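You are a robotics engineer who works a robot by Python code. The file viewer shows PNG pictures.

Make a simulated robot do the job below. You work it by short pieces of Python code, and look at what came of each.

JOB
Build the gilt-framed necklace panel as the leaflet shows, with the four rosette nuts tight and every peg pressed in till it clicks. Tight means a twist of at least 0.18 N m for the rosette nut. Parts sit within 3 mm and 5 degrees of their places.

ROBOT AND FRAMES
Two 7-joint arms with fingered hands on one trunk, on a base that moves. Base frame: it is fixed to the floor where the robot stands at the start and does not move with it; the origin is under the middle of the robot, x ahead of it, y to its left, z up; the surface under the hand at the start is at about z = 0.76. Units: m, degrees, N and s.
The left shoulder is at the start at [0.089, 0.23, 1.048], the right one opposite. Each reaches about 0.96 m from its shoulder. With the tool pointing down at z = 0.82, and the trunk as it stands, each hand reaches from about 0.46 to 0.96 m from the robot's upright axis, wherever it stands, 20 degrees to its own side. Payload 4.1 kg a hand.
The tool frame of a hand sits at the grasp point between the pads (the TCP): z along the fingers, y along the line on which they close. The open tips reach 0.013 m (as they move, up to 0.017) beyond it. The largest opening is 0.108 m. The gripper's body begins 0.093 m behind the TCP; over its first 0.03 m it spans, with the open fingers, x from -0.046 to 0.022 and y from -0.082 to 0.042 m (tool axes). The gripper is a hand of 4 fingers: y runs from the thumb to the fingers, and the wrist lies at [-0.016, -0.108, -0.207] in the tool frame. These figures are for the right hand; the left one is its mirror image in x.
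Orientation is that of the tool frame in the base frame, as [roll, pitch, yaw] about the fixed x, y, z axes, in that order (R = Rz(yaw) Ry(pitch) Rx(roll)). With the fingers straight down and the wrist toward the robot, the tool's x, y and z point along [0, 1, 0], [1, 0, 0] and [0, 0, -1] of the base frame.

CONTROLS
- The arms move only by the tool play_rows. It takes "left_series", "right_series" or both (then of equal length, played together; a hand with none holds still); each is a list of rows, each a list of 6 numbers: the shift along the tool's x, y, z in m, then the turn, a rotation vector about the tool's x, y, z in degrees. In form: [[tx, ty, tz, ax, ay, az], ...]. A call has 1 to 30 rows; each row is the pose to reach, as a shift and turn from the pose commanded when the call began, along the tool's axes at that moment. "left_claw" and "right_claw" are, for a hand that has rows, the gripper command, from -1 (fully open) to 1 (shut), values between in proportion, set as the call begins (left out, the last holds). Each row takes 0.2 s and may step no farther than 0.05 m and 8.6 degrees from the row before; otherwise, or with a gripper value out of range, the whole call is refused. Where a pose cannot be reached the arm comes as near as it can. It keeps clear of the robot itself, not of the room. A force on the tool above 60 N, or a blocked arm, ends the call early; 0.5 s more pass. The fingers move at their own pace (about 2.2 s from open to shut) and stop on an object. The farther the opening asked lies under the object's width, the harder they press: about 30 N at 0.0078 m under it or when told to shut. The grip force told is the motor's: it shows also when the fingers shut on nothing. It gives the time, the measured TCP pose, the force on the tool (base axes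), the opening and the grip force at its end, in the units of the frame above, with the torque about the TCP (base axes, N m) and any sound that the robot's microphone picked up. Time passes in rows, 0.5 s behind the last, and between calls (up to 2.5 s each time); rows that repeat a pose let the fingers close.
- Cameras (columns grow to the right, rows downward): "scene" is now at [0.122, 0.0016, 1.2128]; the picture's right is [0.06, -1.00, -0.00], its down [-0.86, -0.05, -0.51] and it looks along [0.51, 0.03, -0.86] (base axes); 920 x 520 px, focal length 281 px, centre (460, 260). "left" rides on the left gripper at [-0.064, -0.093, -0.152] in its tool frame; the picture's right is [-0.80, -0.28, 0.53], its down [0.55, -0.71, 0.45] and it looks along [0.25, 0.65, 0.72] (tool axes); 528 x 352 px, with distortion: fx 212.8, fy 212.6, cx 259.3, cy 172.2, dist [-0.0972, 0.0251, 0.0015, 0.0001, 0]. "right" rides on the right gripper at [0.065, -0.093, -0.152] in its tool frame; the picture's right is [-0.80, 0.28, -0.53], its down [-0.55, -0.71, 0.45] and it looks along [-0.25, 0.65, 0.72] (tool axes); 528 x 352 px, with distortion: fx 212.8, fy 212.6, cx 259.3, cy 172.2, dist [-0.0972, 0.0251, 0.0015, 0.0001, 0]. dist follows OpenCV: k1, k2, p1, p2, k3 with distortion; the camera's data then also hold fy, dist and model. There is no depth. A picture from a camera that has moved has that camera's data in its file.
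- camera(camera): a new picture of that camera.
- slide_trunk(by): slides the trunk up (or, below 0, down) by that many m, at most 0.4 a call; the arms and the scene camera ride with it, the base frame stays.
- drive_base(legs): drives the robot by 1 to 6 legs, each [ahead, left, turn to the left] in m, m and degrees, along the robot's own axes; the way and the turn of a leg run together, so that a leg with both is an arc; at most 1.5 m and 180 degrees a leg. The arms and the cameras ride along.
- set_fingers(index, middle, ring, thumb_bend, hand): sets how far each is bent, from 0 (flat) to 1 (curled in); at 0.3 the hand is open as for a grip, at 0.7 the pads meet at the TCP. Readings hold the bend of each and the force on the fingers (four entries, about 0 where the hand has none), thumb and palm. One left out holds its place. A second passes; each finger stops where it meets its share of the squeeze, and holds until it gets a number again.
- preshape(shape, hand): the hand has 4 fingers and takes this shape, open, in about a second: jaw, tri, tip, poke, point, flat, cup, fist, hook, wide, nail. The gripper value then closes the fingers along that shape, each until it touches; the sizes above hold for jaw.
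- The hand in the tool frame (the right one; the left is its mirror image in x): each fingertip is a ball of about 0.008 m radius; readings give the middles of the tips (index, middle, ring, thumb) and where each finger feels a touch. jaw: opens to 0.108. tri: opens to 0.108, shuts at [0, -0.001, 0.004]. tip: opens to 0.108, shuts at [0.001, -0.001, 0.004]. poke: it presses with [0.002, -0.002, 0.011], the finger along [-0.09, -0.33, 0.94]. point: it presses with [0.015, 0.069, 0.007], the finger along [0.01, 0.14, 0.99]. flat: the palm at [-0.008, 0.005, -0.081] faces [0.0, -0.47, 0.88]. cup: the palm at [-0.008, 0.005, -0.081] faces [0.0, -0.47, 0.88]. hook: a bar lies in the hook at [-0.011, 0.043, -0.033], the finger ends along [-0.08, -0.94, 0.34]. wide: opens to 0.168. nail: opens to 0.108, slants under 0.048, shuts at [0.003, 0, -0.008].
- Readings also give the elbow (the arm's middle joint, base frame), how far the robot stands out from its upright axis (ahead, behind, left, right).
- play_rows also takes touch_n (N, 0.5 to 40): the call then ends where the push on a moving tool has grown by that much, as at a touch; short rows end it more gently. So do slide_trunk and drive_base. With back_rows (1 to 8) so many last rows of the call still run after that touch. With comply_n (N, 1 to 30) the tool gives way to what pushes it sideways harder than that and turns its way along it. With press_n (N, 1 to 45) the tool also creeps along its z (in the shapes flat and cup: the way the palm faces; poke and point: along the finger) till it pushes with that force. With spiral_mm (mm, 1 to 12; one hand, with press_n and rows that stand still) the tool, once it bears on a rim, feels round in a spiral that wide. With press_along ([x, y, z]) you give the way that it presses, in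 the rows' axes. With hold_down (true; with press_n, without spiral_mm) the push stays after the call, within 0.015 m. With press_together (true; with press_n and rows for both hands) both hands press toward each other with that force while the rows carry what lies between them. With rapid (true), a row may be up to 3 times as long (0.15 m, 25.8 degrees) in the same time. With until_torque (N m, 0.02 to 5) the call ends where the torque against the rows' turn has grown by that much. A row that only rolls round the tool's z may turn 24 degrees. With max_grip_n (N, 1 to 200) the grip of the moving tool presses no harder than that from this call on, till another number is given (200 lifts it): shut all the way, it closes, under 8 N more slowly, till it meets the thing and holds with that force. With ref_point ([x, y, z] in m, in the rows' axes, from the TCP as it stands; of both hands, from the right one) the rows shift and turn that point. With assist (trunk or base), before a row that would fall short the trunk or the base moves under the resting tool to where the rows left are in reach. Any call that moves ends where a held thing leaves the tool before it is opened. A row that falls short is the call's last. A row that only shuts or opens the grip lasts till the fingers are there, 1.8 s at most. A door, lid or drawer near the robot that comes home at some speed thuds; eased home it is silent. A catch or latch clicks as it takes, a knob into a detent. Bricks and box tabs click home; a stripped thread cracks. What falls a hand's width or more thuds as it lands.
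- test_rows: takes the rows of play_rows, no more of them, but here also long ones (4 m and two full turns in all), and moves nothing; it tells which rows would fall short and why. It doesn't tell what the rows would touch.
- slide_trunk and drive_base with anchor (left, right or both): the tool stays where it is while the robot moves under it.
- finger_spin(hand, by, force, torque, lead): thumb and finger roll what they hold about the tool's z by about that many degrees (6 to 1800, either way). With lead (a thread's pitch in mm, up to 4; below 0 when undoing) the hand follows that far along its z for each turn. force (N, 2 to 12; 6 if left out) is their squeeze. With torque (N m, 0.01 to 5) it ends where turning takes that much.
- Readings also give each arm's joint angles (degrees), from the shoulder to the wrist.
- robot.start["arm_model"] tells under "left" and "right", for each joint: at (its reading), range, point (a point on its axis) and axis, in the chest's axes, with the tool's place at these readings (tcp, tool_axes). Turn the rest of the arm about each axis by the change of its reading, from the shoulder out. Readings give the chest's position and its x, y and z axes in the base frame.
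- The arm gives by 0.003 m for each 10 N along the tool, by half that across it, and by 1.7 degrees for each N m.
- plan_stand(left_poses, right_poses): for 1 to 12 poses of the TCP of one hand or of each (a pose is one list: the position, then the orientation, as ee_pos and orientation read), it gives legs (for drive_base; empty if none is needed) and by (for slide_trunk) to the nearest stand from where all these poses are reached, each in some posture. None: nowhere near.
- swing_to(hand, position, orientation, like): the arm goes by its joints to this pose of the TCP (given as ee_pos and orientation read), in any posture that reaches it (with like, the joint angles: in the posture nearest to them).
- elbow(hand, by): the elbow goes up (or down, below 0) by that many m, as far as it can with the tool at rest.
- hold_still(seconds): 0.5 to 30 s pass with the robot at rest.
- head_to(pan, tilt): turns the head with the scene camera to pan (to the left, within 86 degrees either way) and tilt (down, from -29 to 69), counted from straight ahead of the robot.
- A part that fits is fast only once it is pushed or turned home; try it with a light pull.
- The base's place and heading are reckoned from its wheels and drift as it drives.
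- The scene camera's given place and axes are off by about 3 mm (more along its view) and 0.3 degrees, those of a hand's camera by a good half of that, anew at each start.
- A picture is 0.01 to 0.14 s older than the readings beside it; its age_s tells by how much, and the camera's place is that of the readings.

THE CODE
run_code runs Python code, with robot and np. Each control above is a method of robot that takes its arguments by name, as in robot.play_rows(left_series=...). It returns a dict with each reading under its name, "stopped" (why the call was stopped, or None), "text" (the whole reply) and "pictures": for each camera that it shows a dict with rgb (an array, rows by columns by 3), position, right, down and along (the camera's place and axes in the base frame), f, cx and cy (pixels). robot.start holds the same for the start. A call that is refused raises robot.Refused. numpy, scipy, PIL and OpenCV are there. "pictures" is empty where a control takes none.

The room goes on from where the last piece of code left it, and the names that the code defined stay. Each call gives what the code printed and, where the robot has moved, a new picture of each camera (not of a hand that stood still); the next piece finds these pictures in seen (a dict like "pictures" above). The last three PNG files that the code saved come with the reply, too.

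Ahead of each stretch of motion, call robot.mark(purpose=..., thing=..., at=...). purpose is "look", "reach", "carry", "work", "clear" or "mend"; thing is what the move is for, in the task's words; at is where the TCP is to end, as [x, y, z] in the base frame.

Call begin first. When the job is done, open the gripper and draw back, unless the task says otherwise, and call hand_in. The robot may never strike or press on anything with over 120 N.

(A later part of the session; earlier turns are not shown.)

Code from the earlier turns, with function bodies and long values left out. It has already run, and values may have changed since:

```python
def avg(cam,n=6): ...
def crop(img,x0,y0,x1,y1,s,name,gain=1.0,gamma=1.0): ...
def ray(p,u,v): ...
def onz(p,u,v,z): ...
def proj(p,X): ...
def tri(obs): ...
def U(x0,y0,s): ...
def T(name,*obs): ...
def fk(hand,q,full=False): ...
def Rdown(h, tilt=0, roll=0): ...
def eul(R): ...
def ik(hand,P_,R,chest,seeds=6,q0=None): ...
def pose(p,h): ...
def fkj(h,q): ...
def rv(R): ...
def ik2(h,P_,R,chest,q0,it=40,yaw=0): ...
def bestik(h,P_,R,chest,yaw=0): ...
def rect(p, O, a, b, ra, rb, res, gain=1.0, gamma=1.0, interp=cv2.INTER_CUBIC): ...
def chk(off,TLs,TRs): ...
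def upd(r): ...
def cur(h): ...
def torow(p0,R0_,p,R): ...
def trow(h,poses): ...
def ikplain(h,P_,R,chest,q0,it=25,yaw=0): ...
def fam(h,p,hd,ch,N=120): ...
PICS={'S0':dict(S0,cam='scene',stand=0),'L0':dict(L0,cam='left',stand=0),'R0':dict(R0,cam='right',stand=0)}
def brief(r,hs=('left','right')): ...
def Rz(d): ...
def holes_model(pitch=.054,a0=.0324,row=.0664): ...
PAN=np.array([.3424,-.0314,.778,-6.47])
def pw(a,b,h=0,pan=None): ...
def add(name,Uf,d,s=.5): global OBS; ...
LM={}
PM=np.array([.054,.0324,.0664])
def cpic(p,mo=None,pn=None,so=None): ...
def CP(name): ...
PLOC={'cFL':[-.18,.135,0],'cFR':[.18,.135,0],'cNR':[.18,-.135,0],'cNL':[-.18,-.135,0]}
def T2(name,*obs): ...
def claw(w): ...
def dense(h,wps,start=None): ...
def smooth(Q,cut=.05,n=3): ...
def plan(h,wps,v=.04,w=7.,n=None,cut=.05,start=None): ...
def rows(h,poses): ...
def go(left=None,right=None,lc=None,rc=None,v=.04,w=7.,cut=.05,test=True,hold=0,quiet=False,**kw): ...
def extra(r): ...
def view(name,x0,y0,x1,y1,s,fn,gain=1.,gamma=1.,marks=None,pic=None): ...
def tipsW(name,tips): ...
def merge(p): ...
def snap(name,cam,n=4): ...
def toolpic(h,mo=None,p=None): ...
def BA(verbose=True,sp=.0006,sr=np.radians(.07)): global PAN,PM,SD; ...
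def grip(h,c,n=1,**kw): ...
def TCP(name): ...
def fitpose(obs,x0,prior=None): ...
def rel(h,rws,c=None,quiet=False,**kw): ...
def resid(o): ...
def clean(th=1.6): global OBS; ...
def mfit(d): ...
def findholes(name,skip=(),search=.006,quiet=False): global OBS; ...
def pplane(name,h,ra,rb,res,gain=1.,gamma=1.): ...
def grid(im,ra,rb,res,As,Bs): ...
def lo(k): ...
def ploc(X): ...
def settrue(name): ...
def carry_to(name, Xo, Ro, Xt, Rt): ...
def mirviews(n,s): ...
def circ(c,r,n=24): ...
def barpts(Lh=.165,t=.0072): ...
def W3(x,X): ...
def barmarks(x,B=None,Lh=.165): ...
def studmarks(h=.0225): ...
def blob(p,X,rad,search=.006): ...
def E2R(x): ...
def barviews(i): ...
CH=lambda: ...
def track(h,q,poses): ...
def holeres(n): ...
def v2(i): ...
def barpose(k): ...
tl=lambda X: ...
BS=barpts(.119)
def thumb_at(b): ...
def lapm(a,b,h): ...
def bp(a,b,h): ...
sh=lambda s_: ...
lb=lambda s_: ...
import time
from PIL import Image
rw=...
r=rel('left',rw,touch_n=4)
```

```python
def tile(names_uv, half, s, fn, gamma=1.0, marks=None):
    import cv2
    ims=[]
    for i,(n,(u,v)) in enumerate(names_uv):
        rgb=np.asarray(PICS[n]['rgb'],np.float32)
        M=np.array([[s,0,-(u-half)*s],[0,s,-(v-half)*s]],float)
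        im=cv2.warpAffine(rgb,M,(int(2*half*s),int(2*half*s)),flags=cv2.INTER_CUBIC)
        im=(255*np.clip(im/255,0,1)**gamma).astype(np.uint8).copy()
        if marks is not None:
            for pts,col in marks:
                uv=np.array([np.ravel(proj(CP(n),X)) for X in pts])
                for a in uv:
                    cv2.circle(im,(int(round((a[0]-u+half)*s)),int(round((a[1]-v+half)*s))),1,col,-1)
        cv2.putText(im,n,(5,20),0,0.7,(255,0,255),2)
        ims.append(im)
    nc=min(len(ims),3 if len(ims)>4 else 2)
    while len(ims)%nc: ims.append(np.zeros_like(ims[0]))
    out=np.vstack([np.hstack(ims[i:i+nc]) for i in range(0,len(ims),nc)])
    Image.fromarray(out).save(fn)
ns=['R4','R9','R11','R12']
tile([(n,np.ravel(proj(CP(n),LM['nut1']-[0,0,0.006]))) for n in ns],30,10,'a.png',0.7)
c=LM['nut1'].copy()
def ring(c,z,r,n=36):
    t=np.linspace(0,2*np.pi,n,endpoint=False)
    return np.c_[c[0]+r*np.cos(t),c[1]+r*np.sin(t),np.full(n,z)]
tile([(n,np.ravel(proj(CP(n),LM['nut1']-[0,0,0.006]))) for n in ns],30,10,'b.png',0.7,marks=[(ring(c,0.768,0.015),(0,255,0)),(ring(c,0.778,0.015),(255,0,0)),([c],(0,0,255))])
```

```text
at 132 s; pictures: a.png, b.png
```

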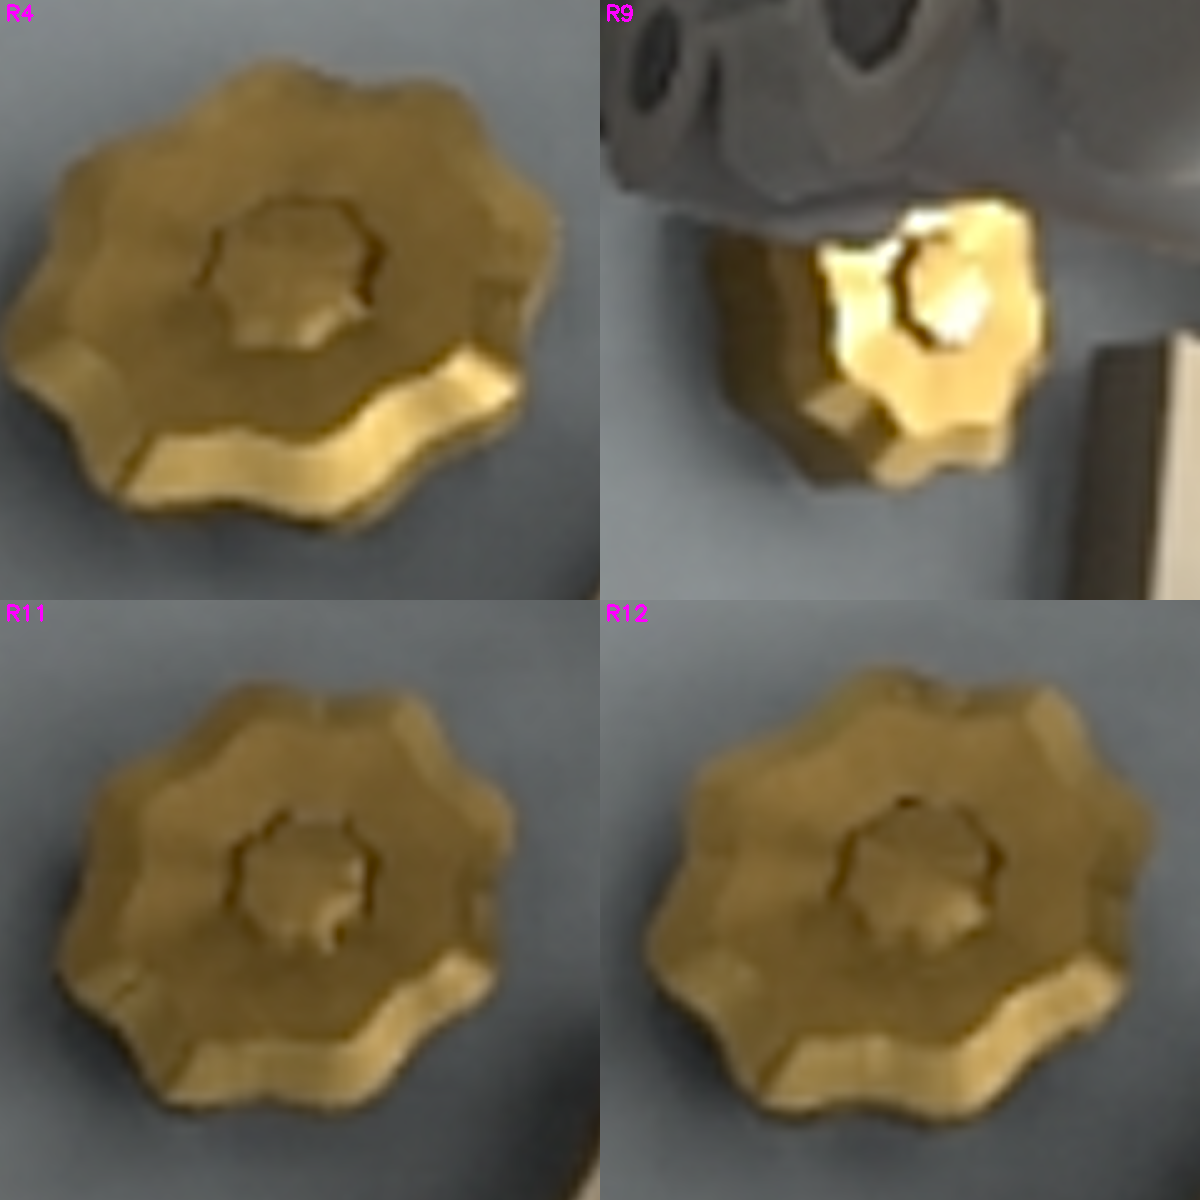

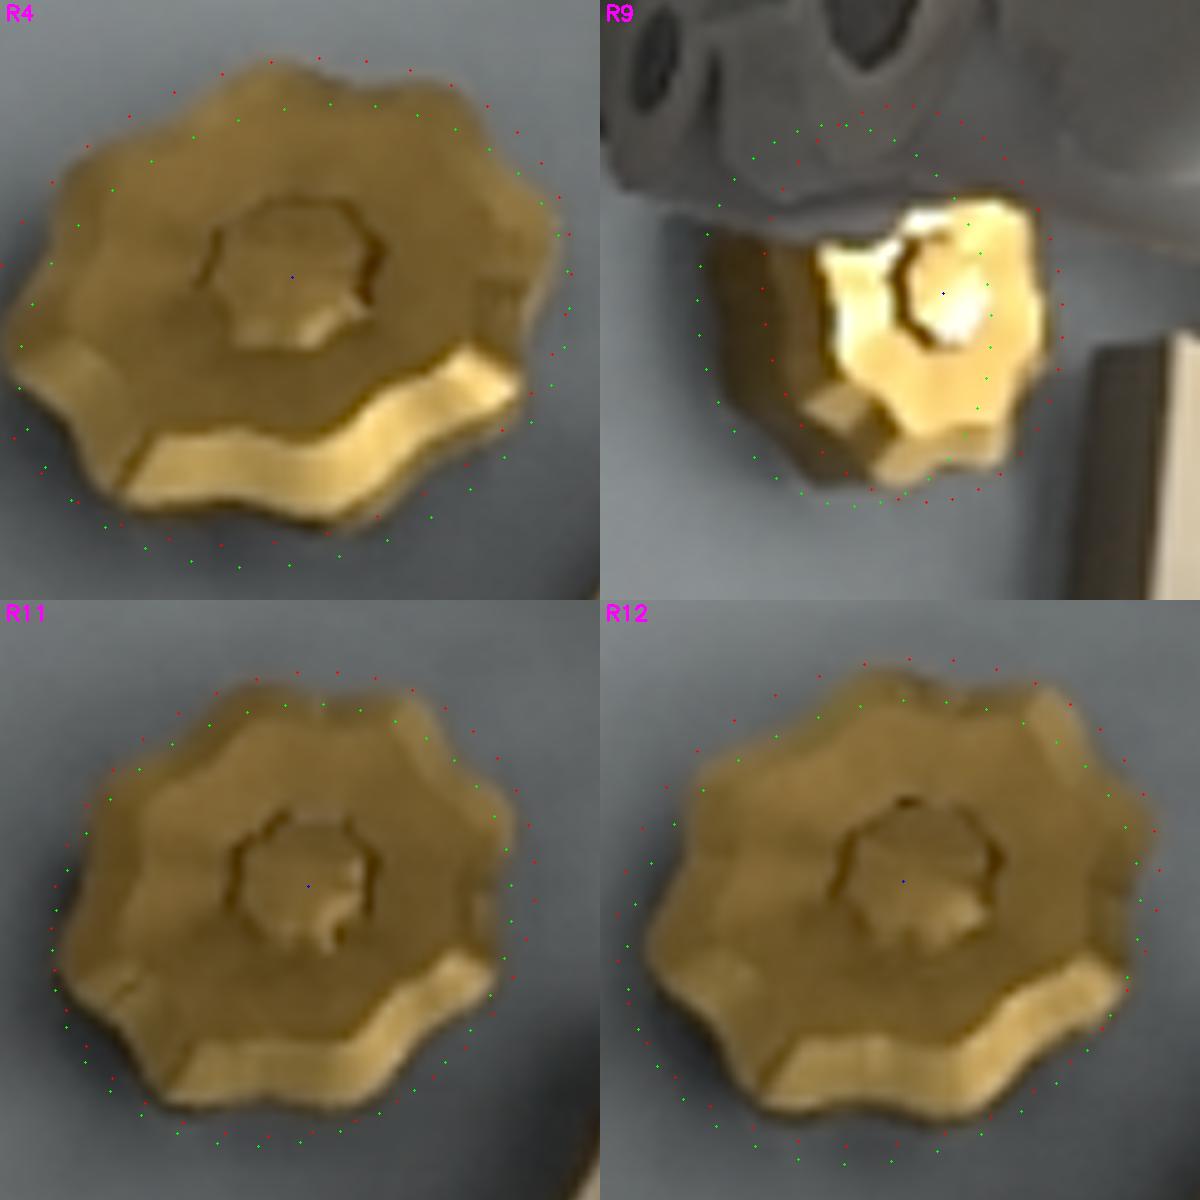

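```python
CAMT={'left':(np.array([-0.064,-0.093,-0.152]),np.array([-0.80,-0.28,0.53]),np.array([0.55,-0.71,0.45]),np.array([0.25,0.65,0.72])),
      'right':(np.array([0.065,-0.093,-0.152]),np.array([-0.80,0.28,-0.53]),np.array([-0.55,-0.71,0.45]),np.array([-0.25,0.65,0.72]))}
def hypo(h,p,R):
    c,r_,d_,a_=CAMT[h]
    q=dict(PICS['L39' if h=='left' else 'R39']); 
    q.update(position=np.array(p)+R@c,right=R@r_,down=R@d_,along=R@a_)
    return q
STUD={k:pw(a*0.164,b*0.119,0.023) for k,(a,b) in dict(NL=(-1,-1),FL=(-1,1),NR=(1,-1),FR=(1,1)).items()}
print({k:np.round(v,4).tolist() for k,v in STUD.items()}); print({k:np.round(v,4).tolist() for k,v in PLOC.items()})
for p,hd in [((0.45,0.29,0.85),-97),((0.45,0.29,0.85),-80),((0.42,0.29,0.84),-70),((0.40,0.28,0.84),-60),((0.44,0.28,0.83),-75)]:
    q=hypo('left',p,Rdown(hd))
    print(p,hd,{k:(np.round(np.ravel(proj(q,v))).tolist(),round(np.linalg.norm(q['position']-v),2)) for k,v in STUD.items()})
    print('   ',bestik('left',np.array(p),Rdown(hd),CH()))
for k in ('NL','FL'):
    for hd in (38,60,85,128):
        print(k,hd,bestik('right',STUD[k]+[0,0,0.005],Rdown(hd),CH()))
for k in ('nut1','nut2'):
    for hd in (20,38,60,85,95):
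        print(k,hd,bestik('right',LM[k],Rdown(hd),CH()))
```

```text
831],
       [ 0.3635,  0.3806,  1.0491],
       [ 0.3801,  0.352 ,  1.0052]]))
(0.44, 0.28, 0.83) -75 {'NL': ([433.0, 48.0], np.float64(0.29)), 'FL': ([241.0, 127.0], np.float64(0.32)), 'NR': ([358.0, -43.0], np.float64(0.58)), 'FR': ([253.0, 24.0], np.float64(0.59))}
    (array([  34.0221,   57.4928,  -33.5144,   97.3664,  -88.6226,   67.992 , -172.    ]), np.float64(0.28077117302564464), np.float64(0.0), array([[-0.0164,  0.2257,  1.1494],
       [-0.0042,  0.2982,  1.1528],
       [ 0.045 ,  0.3905,  1.1054],
       [ 0.1878,  0.5918,  0.9962],
       [ 0.2923,  0.5568,  0.9935],
       [ 0.4434,  0.3853,  1.0426],
       [ 0.452 ,  0.3533,  0.9986]]))
NL 38 (array([  31.7419,   11.8961,  -79.2517,  136.8567,    2.4026, -105.717 ,   57.877 ]), np.float64(2.0770370905276122e-16), np.float64(7.143291667601233), array([[-0.0164, -0.1056,  1.15  ],
       [-0.005 , -0.1783,  1.1533],
       [ 0.0555, -0.1971,  1.0575],
       [ 0.2002, -0.2098,  0.8301],
       [ 0.1816, -0.1067,  0.8647],
       [ 0.1685,  0.0713,  1.0156],
       [ 0.1946,  0.0917,  0.9716]]))
NL 60 (array([ 39.2266,  20.5052, -78.5666, 139.233 ,  17.7082, -89.5683,  46.8155]), np.float64(2.220446049250313e-16), np.float64(4.766972900027355), array([[-0.0164, -0.1056,  1.15  ],
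       [-0.0027, -0.1778,  1.1549],
       [ 0.0701, -0.2105,  1.0723],
       [ 0.2459, -0.2567,  0.8729],
       [ 0.226 , -0.1507,  0.8959],
       [ 0.2038,  0.0489,  1.0156],
       [ 0.2203,  0.0775,  0.9716]]))
NL 85 (array([ 40.8793,  23.8773, -71.6447, 137.7146,  37.606 , -78.6394,  20.8431]), np.float64(1.6653345369377348e-16), np.float64(6.285449341362096), array([[-0.0164, -0.1056,  1.15  ],
       [-0.0022, -0.1777,  1.1553],
       [ 0.0727, -0.2161,  1.0772],
       [ 0.2573, -0.2761,  0.8898],
       [ 0.2496, -0.1686,  0.9132],
       [ 0.2506,  0.0415,  1.0156],
       [ 0.2534,  0.0744,  0.9716]]))
NL 128 (array([ 52.511 ,  24.52  , -67.8053, 127.9142,  76.5379, -72.6997, -24.2467]), np.float64(2.4196749845665633e-16), np.float64(16.08580626415184), array([[-0.0164, -0.1056,  1.15  ],
       [ 0.0008, -0.1767,  1.1583],
       [ 0.0914, -0.2113,  1.0968],
       [ 0.313 , -0.2622,  0.9516],
       [ 0.3148, -0.1531,  0.9674],
       [ 0.3233,  0.0755,  1.0155],
       [ 0.3029,  0.1015,  0.9716]]))
FL 38 (array([ 48.3078,  24.3385, -62.7392, 112.4188,  28.7501, -77.3436,  47.5795]), np.float64(1.4220500840710912e-16), np.float64(31.58120666850793), array([[-0.0164, -0.1056,  1.15  ],
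       [-0.0002, -0.1771,  1.1572],
       [ 0.0851, -0.2133,  1.0893],
       [ 0.2964, -0.2686,  0.9309],
       [ 0.3307, -0.1639,  0.937 ],
       [ 0.4049,  0.0433,  1.0156],
       [ 0.4309,  0.0637,  0.9716]]))
FL 60 (array([ 46.9801,  24.8507, -56.221 , 110.2549,  43.6677, -71.0527,  19.5149]), np.float64(4.47545209131181e-16), np.float64(33.745148911980266), array([[-0.0164, -0.1056,  1.15  ],
       [-0.0005, -0.1772,  1.1568],
       [ 0.0829, -0.2149,  1.0875],
       [ 0.2921, -0.2749,  0.9281],
       [ 0.3378, -0.1753,  0.9403],
       [ 0.4402,  0.0209,  1.0156],
       [ 0.4566,  0.0496,  0.9716]]))
FL 85 (array([ 50.2125,  24.968 , -52.5265, 104.0226,  65.2572, -70.0058, -11.7344]), np.float64(4.871083751574258e-16), np.float64(39.97744120485453), array([[-0.0164, -0.1056,  1.15  ],
       [ 0.0003, -0.1769,  1.1577],
       [ 0.0879, -0.2134,  1.0931],
       [ 0.3073, -0.2711,  0.947 ],
       [ 0.3632, -0.177 ,  0.9606],
       [ 0.487 ,  0.0135,  1.0155],
       [ 0.4898,  0.0465,  0.9716]]))
FL 128 (array([ 66.1544,  23.6865, -61.8176,  85.0529, 101.264 , -76.0992, -61.7722]), np.float64(4.002966042486721e-16), np.float64(38.90083042879063), array([[-0.0164, -0.1056,  1.15  ],
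       [ 0.0034, -0.1754,  1.1626],
       [ 0.1079, -0.2015,  1.1228],
       [ 0.3606, -0.2324,  1.0335],
       [ 0.4265, -0.144 ,  1.0312],
       [ 0.5597,  0.0475,  1.0155],
       [ 0.5392,  0.0736,  0.9716]]))
nut1 20 (array([  2.0767,  50.3268,  -4.4211, 119.0723,  49.5477, -70.1183,   6.6029]), np.float64(3.7238012298709097e-16), np.float64(24.92768367426838), array([[-0.0164, -0.1056,  1.15  ],
       [-0.0156, -0.1792,  1.1502],
       [-0.0119, -0.2677,  1.0771],
       [ 0.0283, -0.4724,  0.9059],
       [ 0.135 , -0.4477,  0.9187],
       [ 0.3551, -0.4107,  0.9884],
       [ 0.3861, -0.3993,  0.9444]]))
nut1 38 (array([  4.4802,  53.6474,  -3.5277, 114.4847,  66.1038, -69.7506, -14.6101]), np.float64(3.7238012298709097e-16), np.float64(29.515312258159838), array([[-0.0164, -0.1056,  1.15  ],
       [-0.0147, -0.1792,  1.1502],
       [-0.0073, -0.2717,  1.0826],
       [ 0.0416, -0.4858,  0.9257],
       [ 0.1496, -0.4672,  0.9377],
       [ 0.376 , -0.4379,  0.9883],
       [ 0.402 , -0.4174,  0.9444]]))
nut1 60 (array([ 10.3999,  59.021 ,  -7.7117, 106.894 ,  84.7648, -72.4688, -39.2891]), np.float64(2.5438405243138006e-16), np.float64(37.105983765595184), array([[-0.0164, -0.1056,  1.15  ],
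       [-0.0125, -0.1791,  1.1505],
       [ 0.0031, -0.2773,  1.093 ],
       [ 0.0709, -0.5024,  0.9606],
       [ 0.1801, -0.4886,  0.9675],
       [ 0.4112, -0.4603,  0.9883],
       [ 0.4277, -0.4316,  0.9444]]))
nut1 85 (array([ 22.852 ,  66.8021, -23.4576,  97.2722, 103.5011, -75.9758, -66.041 ]), np.float64(0.0), np.float64(39.02421323173499), array([[-0.0164, -0.1056,  1.15  ],
       [-0.008 , -0.1787,  1.1518],
       [ 0.021 , -0.2826,  1.1125],
       [ 0.1192, -0.5166,  1.0206],
       [ 0.2285, -0.5036,  1.0144],
       [ 0.458 , -0.4677,  0.9883],
       [ 0.4608, -0.4346,  0.9444]]))
nut1 95 (array([ 28.0215,  67.2683, -28.9854,  93.6637, 107.51  , -80.1943, -75.7411]), np.float64(2.7194799110210365e-16), np.float64(34.80568474918216), array([[-0.0164, -0.1056,  1.15  ],
       [-0.0062, -0.1785,  1.1526],
       [ 0.0285, -0.2819,  1.1168],
       [ 0.1395, -0.5131,  1.0329],
       [ 0.2487, -0.5009,  1.0241],
       [ 0.4769, -0.4648,  0.9883],
       [ 0.4739, -0.4318,  0.9444]]))
nut2 20 (array([ -8.3131,  51.819 ,  10.8275, 116.2085,  60.695 , -69.7066,  -7.877 ]), np.float64(1.1102230246251565e-16), np.float64(27.791549182926047), array([[-0.0164, -0.1056,  1.15  ],
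       [-0.0196, -0.1792,  1.1504],
       [-0.033 , -0.2693,  1.0805],
       [-0.0332, -0.4845,  0.9177],
       [ 0.0764, -0.4874,  0.9305],
       [ 0.3022, -0.5047,  0.9884],
       [ 0.3332, -0.4933,  0.9444]]))
nut2 38 (array([ -5.956 ,  57.1452,   9.6667, 110.46  ,  77.017 , -70.4164, -28.3212]), np.float64(3.3306690738754696e-16), np.float64(33.539974439544764), array([[-0.0164, -0.1056,  1.15  ],
       [-0.0187, -0.1792,  1.1503],
       [-0.0276, -0.2756,  1.0886],
       [-0.0171, -0.5045,  0.946 ],
       [ 0.0926, -0.5118,  0.9551],
       [ 0.323 , -0.5318,  0.9884],
       [ 0.3491, -0.5114,  0.9444]]))
nut2 60 (array([ -0.0236,  68.4299,  -0.8944, 101.9548,  97.5615, -69.7622, -52.8522]), np.float64(2.482534153247273e-16), np.float64(42.04522191758106), array([[-0.0164, -0.1056,  1.15  ],
       [-0.0164, -0.1792,  1.1502],
       [-0.0163, -0.2861,  1.1082],
       [ 0.0155, -0.5353,  1.0097],
       [ 0.1254, -0.5431,  1.0052],
       [ 0.3583, -0.5543,  0.9883],
       [ 0.3748, -0.5255,  0.9444]]))
nut2 85 (array([ 12.1625,  72.2762, -13.6747,  92.6065, 109.1729, -80.5189, -78.0797]), np.float64(3.3306690738754696e-16), np.float64(34.48111702638367), array([[-0.0164, -0.1056,  1.15  ],
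       [-0.0118, -0.1791,  1.1506],
       [ 0.0021, -0.2881,  1.1173],
       [ 0.0659, -0.5383,  1.0389],
       [ 0.1752, -0.5494,  1.0288],
       [ 0.4051, -0.5616,  0.9883],
       [ 0.4079, -0.5286,  0.9444]]))
nut2 95 (array([ 17.9963,  73.5596, -20.8125,  89.5133, 112.2492, -84.3999, -87.3327]), np.float64(3.040470972244059e-16), np.float64(30.600073569474745), array([[-0.0164, -0.1056,  1.15  ],
       [-0.0097, -0.1789,  1.1512],
       [ 0.01  , -0.2882,  1.1219],
       [ 0.087 , -0.5372,  1.0521],
       [ 0.196 , -0.5481,  1.0388],
       [ 0.424 , -0.5588,  0.9883],
       [ 0.421 , -0.5258,  0.9444]]))
at 132 s; pictures: none, as the robot has not moved
```

```python
def mg(h,P,hd,off=(0,0,0),tilt=0):
    q,e,m,J=bestik(h,np.array(P)-np.array(off),Rdown(hd,tilt),CH())
    return (round(float(m)) if e<1e-3 else -round(e*1000)), q
base=np.array([-0.0892,0.0621,0.13])
HOLES=None
hm=holes_model(*PM); print(hm)
for st in [(-0.089,0.062,0.13),(-0.089,0.062,0.24),(-0.10,-0.15,0.20),(-0.10,-0.10,0.20),(-0.10,-0.10,0.24),(-0.12,-0.12,0.20)]:
    off=np.array(st)-base
    print('stand',st)
    for h,sg in (('right',1),('left',-1)):
        for k,P in [('NL',STUD['NL']),('FL',STUD['FL']),('NR',STUD['NR']),('FR',STUD['FR'])]+[(k,LM[k]) for k in ('nut1','nut2','nut3','nut4')]:
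            if h=='left' and k in('NR','FR','nut3','nut4'): continue
            hds=(-52,-20,0,20,38,60,85,128) if h=='right' else (38,20,0,-20,-52,-70,-95,-142)
            print('  ',h,k,[(hd,mg(h,P,hd,off)[0]) for hd in hds])
```

```text
at64(-0.04814461947609604), np.float64(0.06603660887236124)), 'n1': (np.float64(-0.04814461947609604), np.float64(-0.06603660887236124)), 'h2': (np.float64(0.00584117527874671), np.float64(0.06603660887236124)), 'n2': (np.float64(0.00584117527874671), np.float64(-0.06603660887236124)), 'h3': (np.float64(0.05982697003358946), np.float64(0.06603660887236124)), 'n3': (np.float64(0.05982697003358946), np.float64(-0.06603660887236124)), 'h4': (np.float64(0.1138127647884322), np.float64(0.06603660887236124)), 'n4': (np.float64(0.1138127647884322), np.float64(-0.06603660887236124)), 'm1': (np.float64(-0.021151722098674663), 0), 'm2': (np.float64(0.032834072656168084), 0), 'm3': (np.float64(0.08681986741101083), 0)}
stand (-0.089, 0.062, 0.13)
   right NL [(-52, -70), (-20, -3), (0, 7), (20, 6), (38, 8), (60, 5), (85, 7), (128, 16)]
   right FL [(-52, 13), (-20, 18), (0, 24), (20, 31), (38, 32), (60, 34), (85, 40), (128, 39)]
   right NR [(-52, -14), (-20, -94), (0, -148), (20, -186), (38, -181), (60, -146), (85, -91), (128, -21)]
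   right FR [(-52, 9), (-20, 12), (0, 11), (20, 12), (38, 15), (60, 20), (85, 28), (128, 31)]
   right nut1 [(-52, 20), (-20, 21), (0, 22), (20, 25), (38, 29), (60, 37), (85, 39), (128, 24)]
   right nut2 [(-52, 21), (-20, 21), (0, 23), (20, 28), (38, 33), (60, 42), (85, 34), (128, 21)]
   right nut3 [(-52, 40), (-20, 56), (0, 61), (20, 56), (38, 38), (60, -49), (85, -203), (128, -191)]
   right nut4 [(-52, 46), (-20, 50), (0, 42), (20, -15), (38, -95), (60, -150), (85, -201), (128, -219)]
   left NL [(38, 12), (20, 6), (0, -6), (-20, -53), (-52, -8), (-70, 5), (-95, 16), (-142, 28)]
   left FL [(38, 35), (20, 38), (0, 29), (-20, 29), (-52, 24), (-70, -152), (-95, 49), (-142, 35)]
   left nut1 [(38, -218), (20, -247), (0, -208), (-20, -127), (-52, -23), (-70, -205), (-95, -202), (-142, -327)]
   left nut2 [(38, -402), (20, -370), (0, -370), (-20, -333), (-52, -275), (-70, -295), (-95, -351), (-142, -365)]
stand (-0.089, 0.062, 0.24)
   right NL [(-52, -13), (-20, 11), (0, 19), (20, 26), (38, 23), (60, 20), (85, 19), (128, 27)]
   right FL [(-52, 7), (-20, 18), (0, 29), (20, 42), (38, 43), (60, 45), (85, 48), (128, 40)]
   right NR [(-52, 12), (-20, 5), (0, 2), (20, 1), (38, 1), (60, 0), (85, 3), (128, 9)]
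   right FR [(-52, 17), (-20, 27), (0, 25), (20, 25), (38, 27), (60, 31), (85, 38), (128, 34)]
   right nut1 [(-52, 27), (-20, 35), (0, 35), (20, 37), (38, 41), (60, 48), (85, 42), (128, 27)]
   right nut2 [(-52, 34), (-20, 34), (0, 35), (20, 39), (38, 44), (60, 49), (85, 37), (128, 24)]
   right nut3 [(-52, 43), (-20, 50), (0, 48), (20, 31), (38, -69), (60, -332), (85, -135), (128, -207)]
   right nut4 [(-52, 18), (-20, 19), (0, -33), (20, -251), (38, -170), (60, -183), (85, -253), (128, -271)]
   left NL [(38, 23), (20, 18), (0, 11), (-20, -46), (-52, 9), (-70, 16), (-95, 27), (-142, 39)]
   left FL [(38, 37), (20, 29), (0, 18), (-20, 17), (-52, 37), (-70, -203), (-95, 59), (-142, 36)]
   left nut1 [(38, -278), (20, -230), (0, -219), (-20, -254), (-52, -188), (-70, -272), (-95, -325), (-142, -359)]
   left nut2 [(38, -348), (20, -408), (0, -402), (-20, -319), (-52, -296), (-70, -313), (-95, -436), (-142, -432)]
stand (-0.1, -0.15, 0.2)
   right NL [(-52, -111), (-20, -21), (0, 4), (20, 10), (38, 14), (60, 19), (85, 21), (128, 19)]
   right FL [(-52, -281), (-20, 5), (0, 12), (20, 18), (38, 21), (60, 23), (85, 22), (128, -29)]
   right NR [(-52, 4), (-20, 17), (0, 13), (20, 7), (38, 3), (60, 1), (85, 1), (128, 9)]
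   right FR [(-52, 8), (-20, 14), (0, 25), (20, 27), (38, 26), (60, 28), (85, 34), (128, 40)]
   right nut1 [(-52, 15), (-20, 25), (0, 26), (20, 25), (38, 27), (60, 31), (85, 38), (128, 35)]
   right nut2 [(-52, 16), (-20, 20), (0, 18), (20, 19), (38, 21), (60, 26), (85, 33), (128, 34)]
   right nut3 [(-52, 34), (-20, 51), (0, 59), (20, 60), (38, 59), (60, 39), (85, -90), (128, -215)]
   right nut4 [(-52, 41), (-20, 57), (0, 63), (20, 58), (38, 45), (60, -26), (85, -223), (128, -207)]
   left NL [(38, 1), (20, -15), (0, 2), (-20, 8), (-52, 16), (-70, -328), (-95, 31), (-142, 38)]
   left FL [(38, 26), (20, 20), (0, 22), (-20, 35), (-52, -231), (-70, -370), (-95, 52), (-142, 29)]
   left nut1 [(38, 8), (20, 14), (0, 19), (-20, 25), (-52, 31), (-70, -36), (-95, 27), (-142, -16)]
   left nut2 [(38, -121), (20, -28), (0, 5), (-20, 11), (-52, 18), (-70, 6), (-95, 16), (-142, -28)]
stand (-0.1, -0.1, 0.2)
   right NL [(-52, -22), (-20, 6), (0, 11), (20, 16), (38, 21), (60, 25), (85, 28), (128, 26)]
   right FL [(-52, 2), (-20, 15), (0, 20), (20, 25), (38, 28), (60, 30), (85, 30), (128, 14)]
   right NR [(-52, 9), (-20, 14), (0, 7), (20, 2), (38, -10), (60, -25), (85, -13), (128, 6)]
   right FR [(-52, 10), (-20, 15), (0, 25), (20, 24), (38, 24), (60, 27), (85, 33), (128, 39)]
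   right nut1 [(-52, 15), (-20, 27), (0, 26), (20, 26), (38, 27), (60, 32), (85, 40), (128, 33)]
   right nut2 [(-52, 16), (-20, 21), (0, 20), (20, 21), (38, 24), (60, 29), (85, 37), (128, 32)]
   right nut3 [(-52, 37), (-20, 54), (0, 61), (20, 62), (38, 55), (60, 19), (85, -110), (128, -158)]
   right nut4 [(-52, 45), (-20, 59), (0, 58), (20, 51), (38, 30), (60, -29), (85, -158), (128, -248)]
   left NL [(38, 4), (20, -19), (0, -13), (-20, 4), (-52, 12), (-70, -179), (-95, 28), (-142, 36)]
   left FL [(38, 30), (20, 21), (0, 20), (-20, 29), (-52, -168), (-70, -329), (-95, 55), (-142, 31)]
   left nut1 [(38, -31), (20, 5), (0, 12), (-20, 18), (-52, 24), (-70, -58), (-95, 20), (-142, -84)]
   left nut2 [(38, -247), (20, -167), (0, -62), (-20, 3), (-52, 10), (-70, -25), (-95, 7), (-142, -198)]
stand (-0.1, -0.1, 0.24)
   right NL [(-52, -28), (-20, 4), (0, 10), (20, 16), (38, 20), (60, 25), (85, 27), (128, 24)]
   right FL [(-52, -48), (-20, 12), (0, 18), (20, 23), (38, 26), (60, 28), (85, 27), (128, -6)]
   right NR [(-52, 12), (-20, 18), (0, 13), (20, 8), (38, 5), (60, 3), (85, 4), (128, 11)]
   right FR [(-52, 13), (-20, 21), (0, 30), (20, 29), (38, 29), (60, 31), (85, 37), (128, 40)]
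   right nut1 [(-52, 20), (-20, 33), (0, 31), (20, 31), (38, 32), (60, 37), (85, 45), (128, 34)]
   right nut2 [(-52, 22), (-20, 26), (0, 25), (20, 26), (38, 29), (60, 34), (85, 42), (128, 33)]
   right nut3 [(-52, 42), (-20, 55), (0, 58), (20, 57), (38, 46), (60, -18), (85, -282), (128, -153)]
   right nut4 [(-52, 43), (-20, 52), (0, 51), (20, 42), (38, -15), (60, -140), (85, -132), (128, -160)]
   left NL [(38, 9), (20, -30), (0, -25), (-20, 8), (-52, 16), (-70, 17), (-95, 33), (-142, 40)]
   left FL [(38, 27), (20, 17), (0, 15), (-20, 25), (-52, -190), (-70, -355), (-95, 55), (-142, 32)]
   left nut1 [(38, -94), (20, 2), (0, 9), (-20, 15), (-52, 21), (-70, -91), (-95, 17), (-142, -234)]
   left nut2 [(38, -296), (20, -213), (0, -107), (-20, -8), (-52, 7), (-70, -64), (-95, 2), (-142, -208)]
stand (-0.12, -0.12, 0.2)
   right NL [(-52, -43), (-20, 4), (0, 9), (20, 15), (38, 19), (60, 24), (85, 26), (128, 23)]
   right FL [(-52, -107), (-20, 10), (0, 17), (20, 22), (38, 25), (60, 27), (85, 25), (128, -27)]
   right NR [(-52, 5), (-20, 17), (0, 11), (20, 5), (38, 2), (60, 0), (85, 2), (128, 10)]
   right FR [(-52, 9), (-20, 15), (0, 27), (20, 28), (38, 28), (60, 31), (85, 37), (128, 38)]
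   right nut1 [(-52, 15), (-20, 28), (0, 29), (20, 29), (38, 30), (60, 35), (85, 43), (128, 33)]
   right nut2 [(-52, 15), (-20, 23), (0, 22), (20, 23), (38, 26), (60, 31), (85, 39), (128, 32)]
   right nut3 [(-52, 40), (-20, 55), (0, 58), (20, 58), (38, 47), (60, -17), (85, -203), (128, -177)]
   right nut4 [(-52, 44), (-20, 54), (0, 53), (20, 44), (38, -9), (60, -73), (85, -87), (128, -244)]
   left NL [(38, 4), (20, 0), (0, 2), (-20, 7), (-52, 16), (-70, -287), (-95, 32), (-142, 40)]
   left FL [(38, 29), (20, 22), (0, 22), (-20, 34), (-52, -211), (-70, -358), (-95, 52), (-142, 28)]
   left nut1 [(38, 1), (20, 9), (0, 15), (-20, 21), (-52, 27), (-70, -91), (-95, 21), (-142, -159)]
   left nut2 [(38, -211), (20, -125), (0, -12), (-20, 6), (-52, 13), (-70, -45), (-95, 9), (-142, -183)]
at 132 s; pictures: none, as the robot has not moved
```

```python
HM=holes_model(*PM)
import itertools
t0=time.time()
def targets():
    T=[('nut3',LM['nut3'],75),('nut4',LM['nut4'],30),('FR',STUD['FR'],0),('NR',STUD['NR'],0),('NR2',STUD['NR'],-25),
       ('g00',LM['g00'],-4),('k02',LM['k02'],-4),('g23',LM['g23'],-4),('k20',LM['k20'],-4)]
    for k,hd in (('h1',25),('n1',25),('n4',0)):
        T.append((k,pw(*HM[k],0.025),hd))
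    return T
q0=np.array([20,40,-20,115,40,-75,10.])
res=[]
for dx,dy,dz in itertools.product((-0.10,-0.07,-0.04),(-0.2,-0.26,-0.32,-0.38),(0.18,0.24)):
    off=np.array([dx,dy,dz])-base
    ms=[mg('right',P,hd,off)[0] for k,P,hd in targets()]
    res.append((min(ms),dx,dy,dz,ms))
print([t[0] for t in targets()])
for x in sorted(res,reverse=True)[:14]: print(x)
print(time.time()-t0)
print(BS)
```

```text
['nut3', 'nut4', 'FR', 'NR', 'NR2', 'g00', 'k02', 'g23', 'k20', 'h1', 'n1', 'n4']
(17, -0.04, -0.2, 0.24, [51, 65, 24, 23, 17, 45, 46, 23, 27, 26, 19, 20])
(16, -0.07, -0.2, 0.24, [33, 62, 25, 23, 16, 48, 52, 28, 31, 26, 20, 20])
(12, -0.04, -0.2, 0.18, [48, 62, 15, 16, 12, 40, 39, 16, 19, 28, 17, 15])
(11, -0.04, -0.26, 0.24, [52, 62, 22, 21, 12, 42, 46, 23, 28, 17, 11, 15])
(10, -0.07, -0.2, 0.18, [46, 64, 19, 17, 10, 43, 45, 20, 23, 29, 20, 12])
(10, -0.07, -0.26, 0.24, [39, 59, 23, 20, 10, 45, 49, 27, 31, 18, 12, 16])
(10, -0.1, -0.2, 0.18, [19, 61, 22, 18, 10, 46, 50, 25, 28, 29, 23, 13])
(7, -0.04, -0.26, 0.18, [51, 59, 15, 14, 7, 38, 39, 15, 20, 20, 11, 7])
(4, -0.07, -0.26, 0.18, [50, 64, 18, 13, 4, 40, 45, 19, 23, 21, 13, 7])
(3, -0.07, -0.32, 0.24, [40, 56, 22, 13, 5, 43, 46, 28, 29, 8, 3, 12])
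(3, -0.1, -0.26, 0.18, [32, 60, 22, 14, 3, 43, 47, 24, 28, 21, 15, 9])
(2, -0.04, -0.32, 0.24, [48, 58, 21, 15, 5, 40, 44, 24, 26, 8, 2, 10])
(0, -0.04, -0.32, 0.18, [53, 58, 16, 9, 0, 35, 39, 16, 21, 11, 3, 7])
(-4, -0.1, -0.32, 0.18, [33, 57, 23, 6, -4, 42, 44, 25, 28, 12, 7, 10])
23.55781626701355
{'hf': (0.119, 0, 0), 'hn': (-0.119, 0, 0), 'fi': (0.135, 0.016, 0), 'fib': (0.135, 0.016, -0.0072), 'fo': (0.135, -0.016, 0), 'fob': (0.135, -0.016, -0.0072), 'ni': (-0.135, 0.016, 0), 'nib': (-0.135, 0.016, -0.0072), 'no': (-0.135, -0.016, 0), 'nob': (-0.135, -0.016, -0.0072), 'fo2': (0.103, -0.016, 0), 'fi2': (0.103, 0.016, 0)}
at 132 s; pictures: none, as the robot has not moved
```

```python
import cv2
im=np.array(PICS['L39']['rgb']).astype(np.uint8); im=cv2.resize(im,None,fx=2,fy=2).copy()
cands=[((0.50,0.29,0.84),-97),((0.49,0.28,0.84),-88),((0.47,0.28,0.83),-80),((0.47,0.30,0.85),-80),((0.52,0.29,0.83),-100)]
for i,(p,hd) in enumerate(cands):
    q=hypo('left',p,Rdown(hd))
    o={k:(np.round(np.ravel(proj(q,v))).tolist(),float(round(np.linalg.norm(q['position']-v),2))) for k,v in STUD.items()}
    print(i,p,hd,o)
    for k in ('NL','FL'):
        u,v=o[k][0]; cv2.putText(im,k+str(i),(int(2*u),int(2*v)),0,0.5,(0,255,0),1); cv2.circle(im,(int(2*u),int(2*v)),3,(0,255,0),-1)
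Image.fromarray(im).save('a.png')
```

```text
0 (0.5, 0.29, 0.84) -97 {'NL': ([383.0, 25.0], 0.37), 'FL': ([243.0, 129.0], 0.33), 'NR': ([289.0, -6.0], 0.64), 'FR': ([214.0, 58.0], 0.62)}
1 (0.49, 0.28, 0.84) -88 {'NL': ([421.0, 28.0], 0.34), 'FL': ([253.0, 127.0], 0.32), 'NR': ([323.0, -23.0], 0.62), 'FR': ([235.0, 42.0], 0.6)}
2 (0.47, 0.28, 0.83) -80 {'NL': ([442.0, 30.0], 0.31), 'FL': ([250.0, 122.0], 0.31), 'NR': ([349.0, -42.0], 0.59), 'FR': ([249.0, 27.0], 0.59)}
3 (0.47, 0.3, 0.85) -80 {'NL': ([428.0, 40.0], 0.34), 'FL': ([256.0, 122.0], 0.34), 'NR': ([347.0, -32.0], 0.62), 'FR': ([252.0, 31.0], 0.62)}
4 (0.52, 0.29, 0.83) -100 {'NL': ([381.0, 10.0], 0.38), 'FL': ([244.0, 120.0], 0.32), 'NR': ([283.0, -9.0], 0.65), 'FR': ([209.0, 56.0], 0.62)}
at 132 s; pictures: a.png
```

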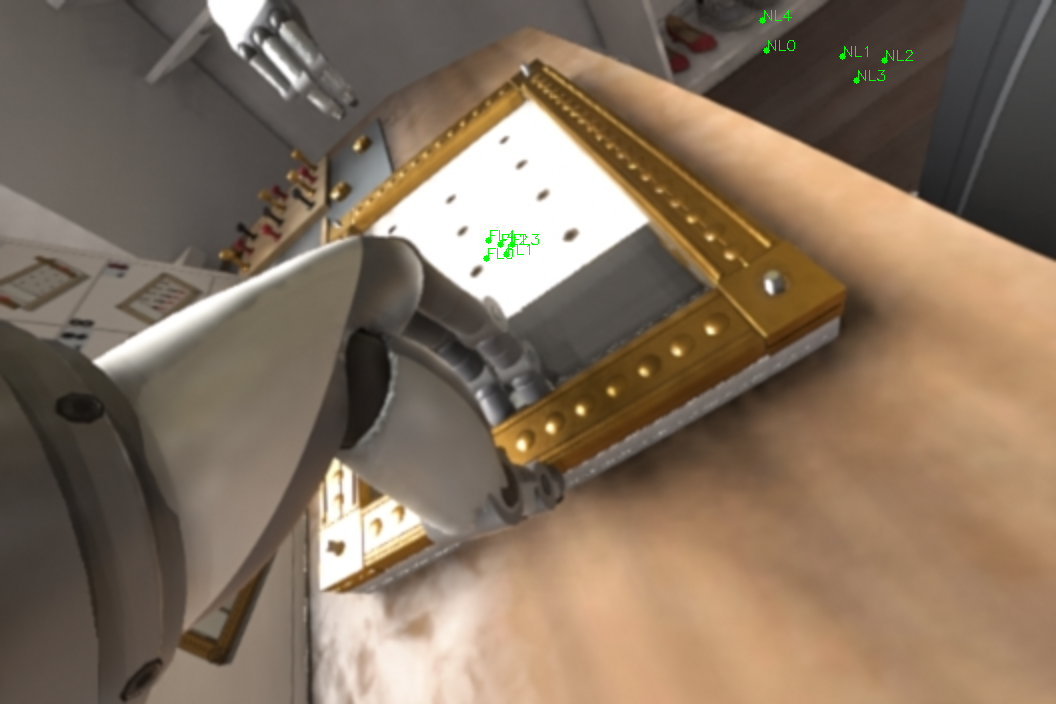

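```python
robot.mark(purpose="clear", thing="left short bar", at=[0.359,0.136,0.908])
r=rel('left',[[0.0005,0,-0.0005,0,0,0]]*3,c=claw(0.046),quiet=True)
print(r['left_width'],r['left_contact_force'],r['stopped'],r['text'][-200:])
if r['left_width']>0.04:
    r=robot.slide_trunk(by=0.11); upd(r); brief(r); print(r['chest position'])
```

```text
0.0491 [0.1, -0.1, 3.3] None  -0.1]
stands out: [0.529, 0.289, 0.567, 0.664]
chest position: [-0.0862, 0.0582, 1.1523]
chest axes: [[1.0, 0.0014, -0.0029], [-0.0014, 1.0, 0.001], [0.0029, -0.001, 1.0]]
head pan, tilt: [3.2, 58.9]
t=135.6 stopped=None
 left: p=[0.3597, 0.1363, 0.9074] o=[179.1, 1.4, -6.9] F=[0.4, 0.4, 1.1] T=[-0.01, 0.0, 0.02] w=0.0475 g=0.0 q=[58.2, 57.5, -76.5, 129.6, 80.0, -45.3, -17.6]
 right: p=[0.3597, -0.3348, 0.9701] o=[179.8, -0.2, 174.8] F=[-0.5, -0.2, 0.1] T=[0.02, 0.01, 0.02] w=0.0499 g=0.0 q=[5.3, 63.0, 5.3, 120.6, 101.1, -89.4, -50.5]
[-0.0861, 0.0592, 1.2612]
at 136 s; pictures: scene, right, left
```

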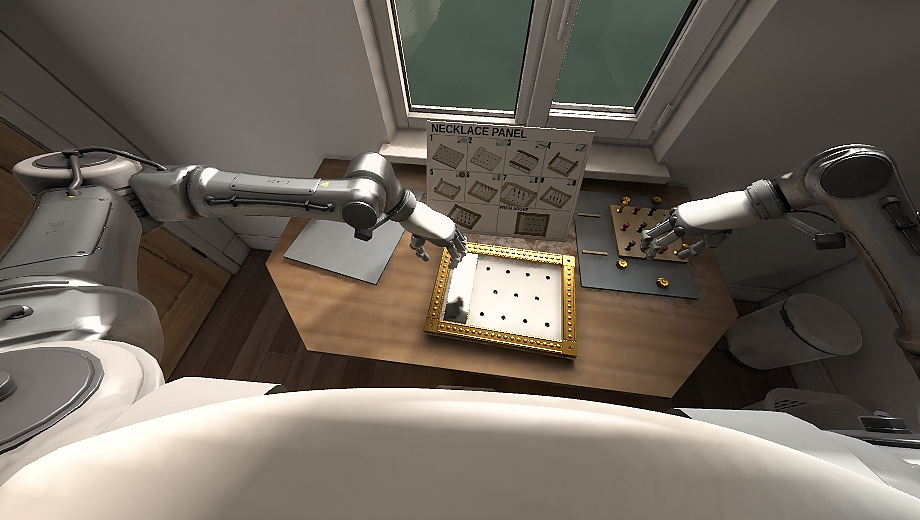

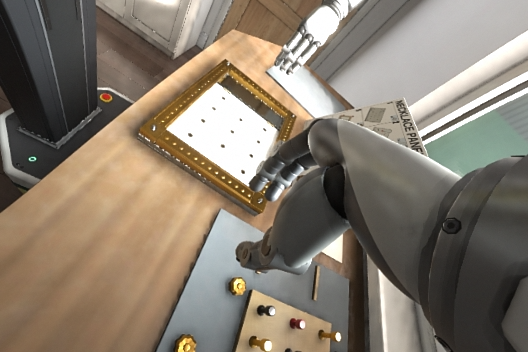

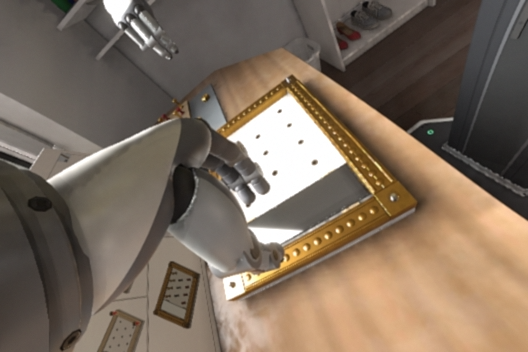

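```python
snap('L40','left'); snap('S40','scene'); snap('R40','right')
for n in ('L40','S40','R40'):
    findholes(n,quiet=True)
BA(False); print(PAN)
for n in ('L40','S40','R40'): print(n,holeres(n))
def corner_marks(sa,sb):
    m=[]
    pts=[]
    for a0,b0,a1,b1 in [(148,103,180,103),(180,103,180,135),(180,135,148,135),(148,135,148,103)]:
        for t in np.linspace(0,1,9): pts.append(pw(sa*(a0+(a1-a0)*t)/1000,sb*(b0+(b1-b0)*t)/1000,0.0148))
    return [(pts,(0,255,0)),([pw(sa*0.164,sb*0.119,0.023)],(255,0,0))]
mk=corner_marks(-1,-1)+corner_marks(-1,1)
tile([(n,np.ravel(proj(CP(n),STUD[k]-[0,0,0.008]))) for n in ('L40','S40') for k in ('NL','FL')],25,11,'a.png',0.9,marks=mk)
mk=[(ring(LM[k],0.7755,0.015),(0,255,0)) for k in ('nut1','nut2','nut3','nut4')]+[([LM[k] for k in LM if k[0] in 'gkr' and len(k)==3],(255,0,255))]
tile([('R40',(265,290)),('S40',(645,245))],75,5,'b.png',0.8,marks=mk)
```

```text
[ 0.3427 -0.0261  0.7806 -6.7463]
L40 7 [0.02 0.  ]
L40 None
S40 11 [-0.  0.]
S40 None
R40 7 [-0.01  0.02]
R40 None
at 136 s; pictures: a.png, b.png
```

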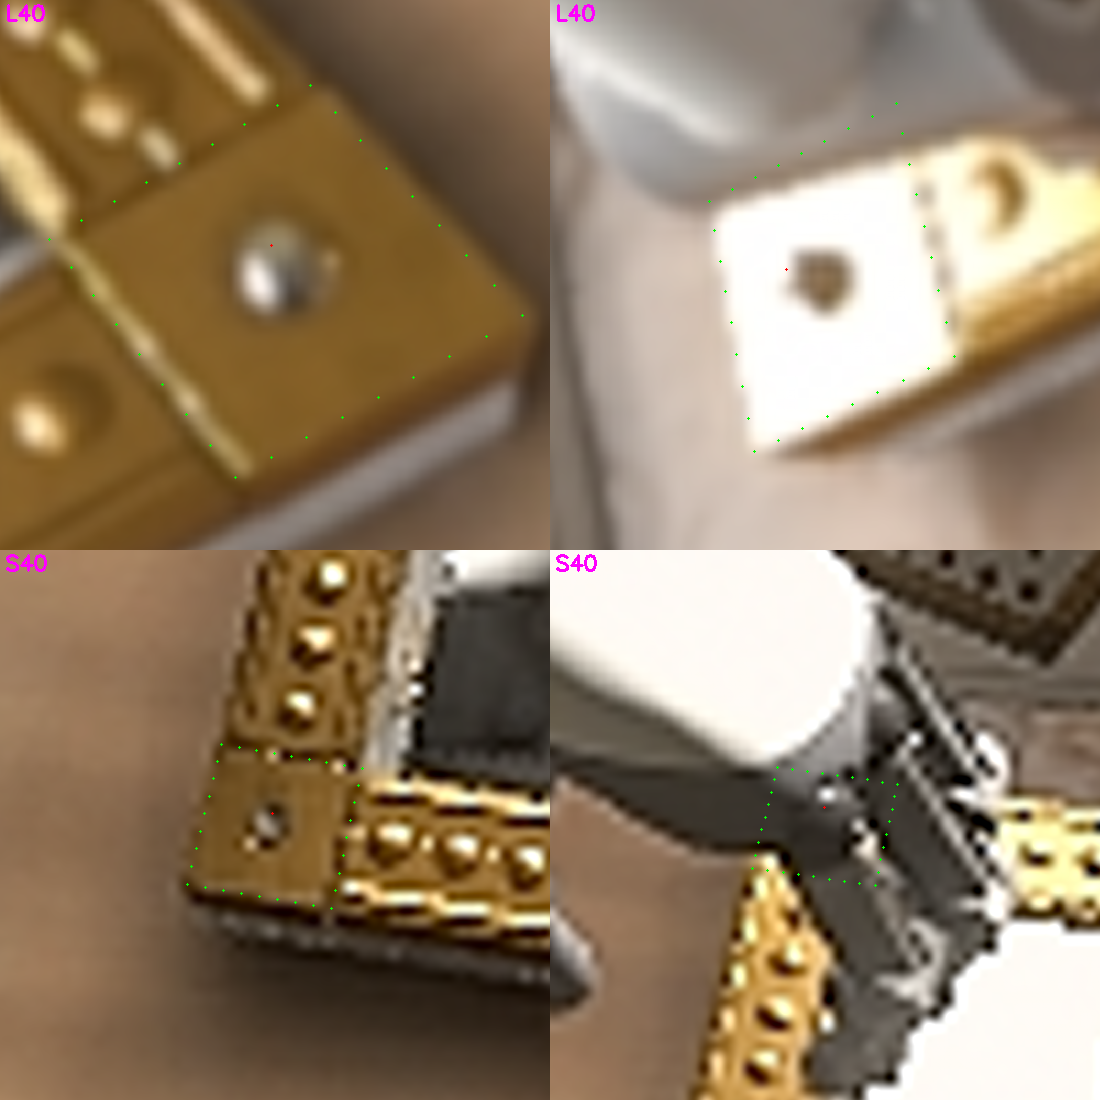

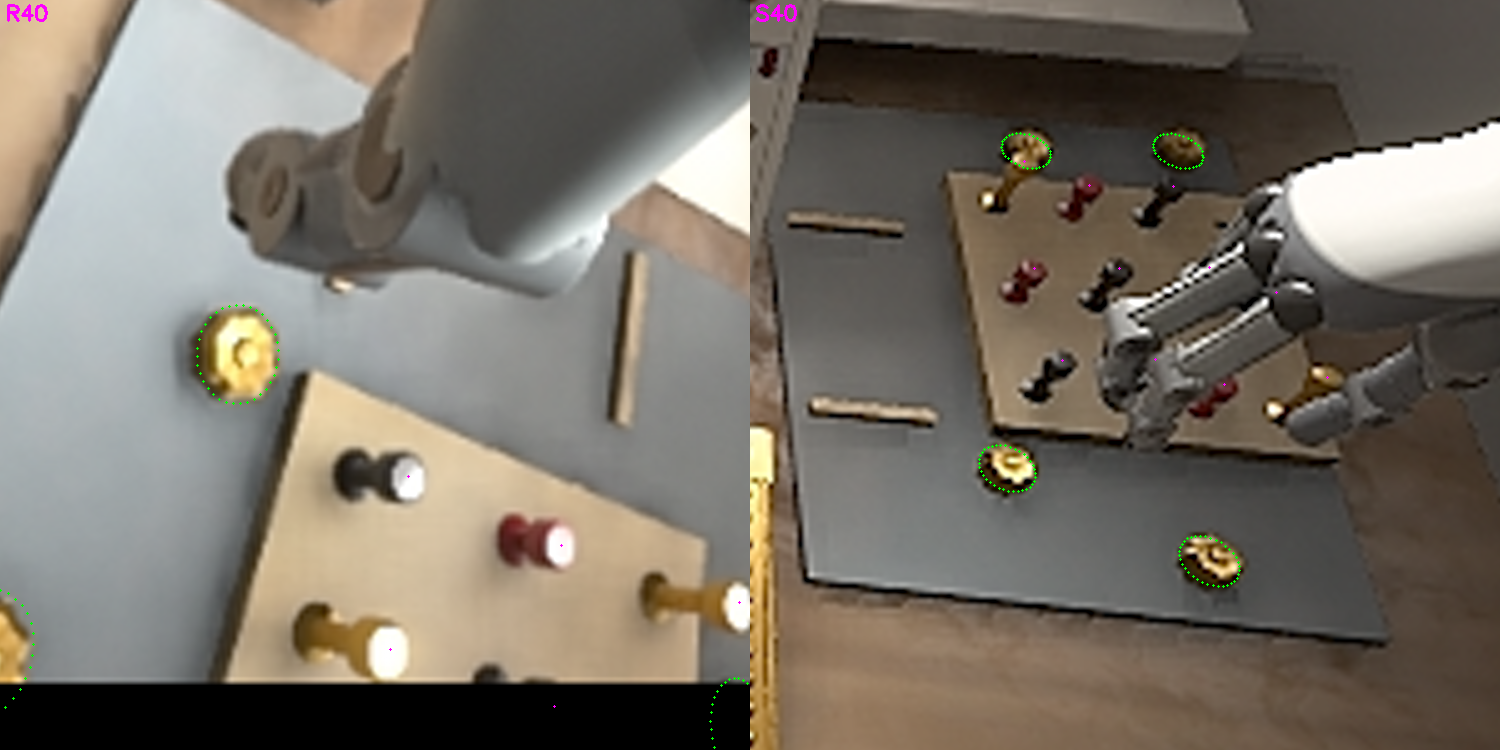

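```python
robot.mark(purpose="reach", thing="first rosette nut", at=[0.4512,-0.3584,0.782])
r=robot.preshape(shape='tip',hand='right'); upd(r); brief(r,('right',)); print(r['right_fingertips'],r['right_bend'])
snap('L41','left'); snap('S41','scene'); snap('R41','right')
view('S41',620,180,760,290,7,'a.png',gamma=0.8)
view('L41',80,0,200,80,8,'b.png',gamma=0.9)
```

```text
t=136.5 stopped=None
 right: p=[0.3582, -0.3345, 0.9691] o=[179.8, -0.2, 174.8] F=[0.3, 1.2, 0.3] T=[-0.02, 0.0, -0.02] w=0.1016 g=0.0 q=[5.3, 63.1, 5.3, 120.6, 101.2, -89.4, -50.5]
[[0.0006, 0.059, 0.0038], [-0.0102, -0.004, -0.0471], [-0.0268, -0.0078, -0.0595], [-0.0061, -0.0594, 0.0021]] [0.31, 0.91, 0.95, 0.31]
at 137 s; pictures: scene, right, a.png, b.png
```

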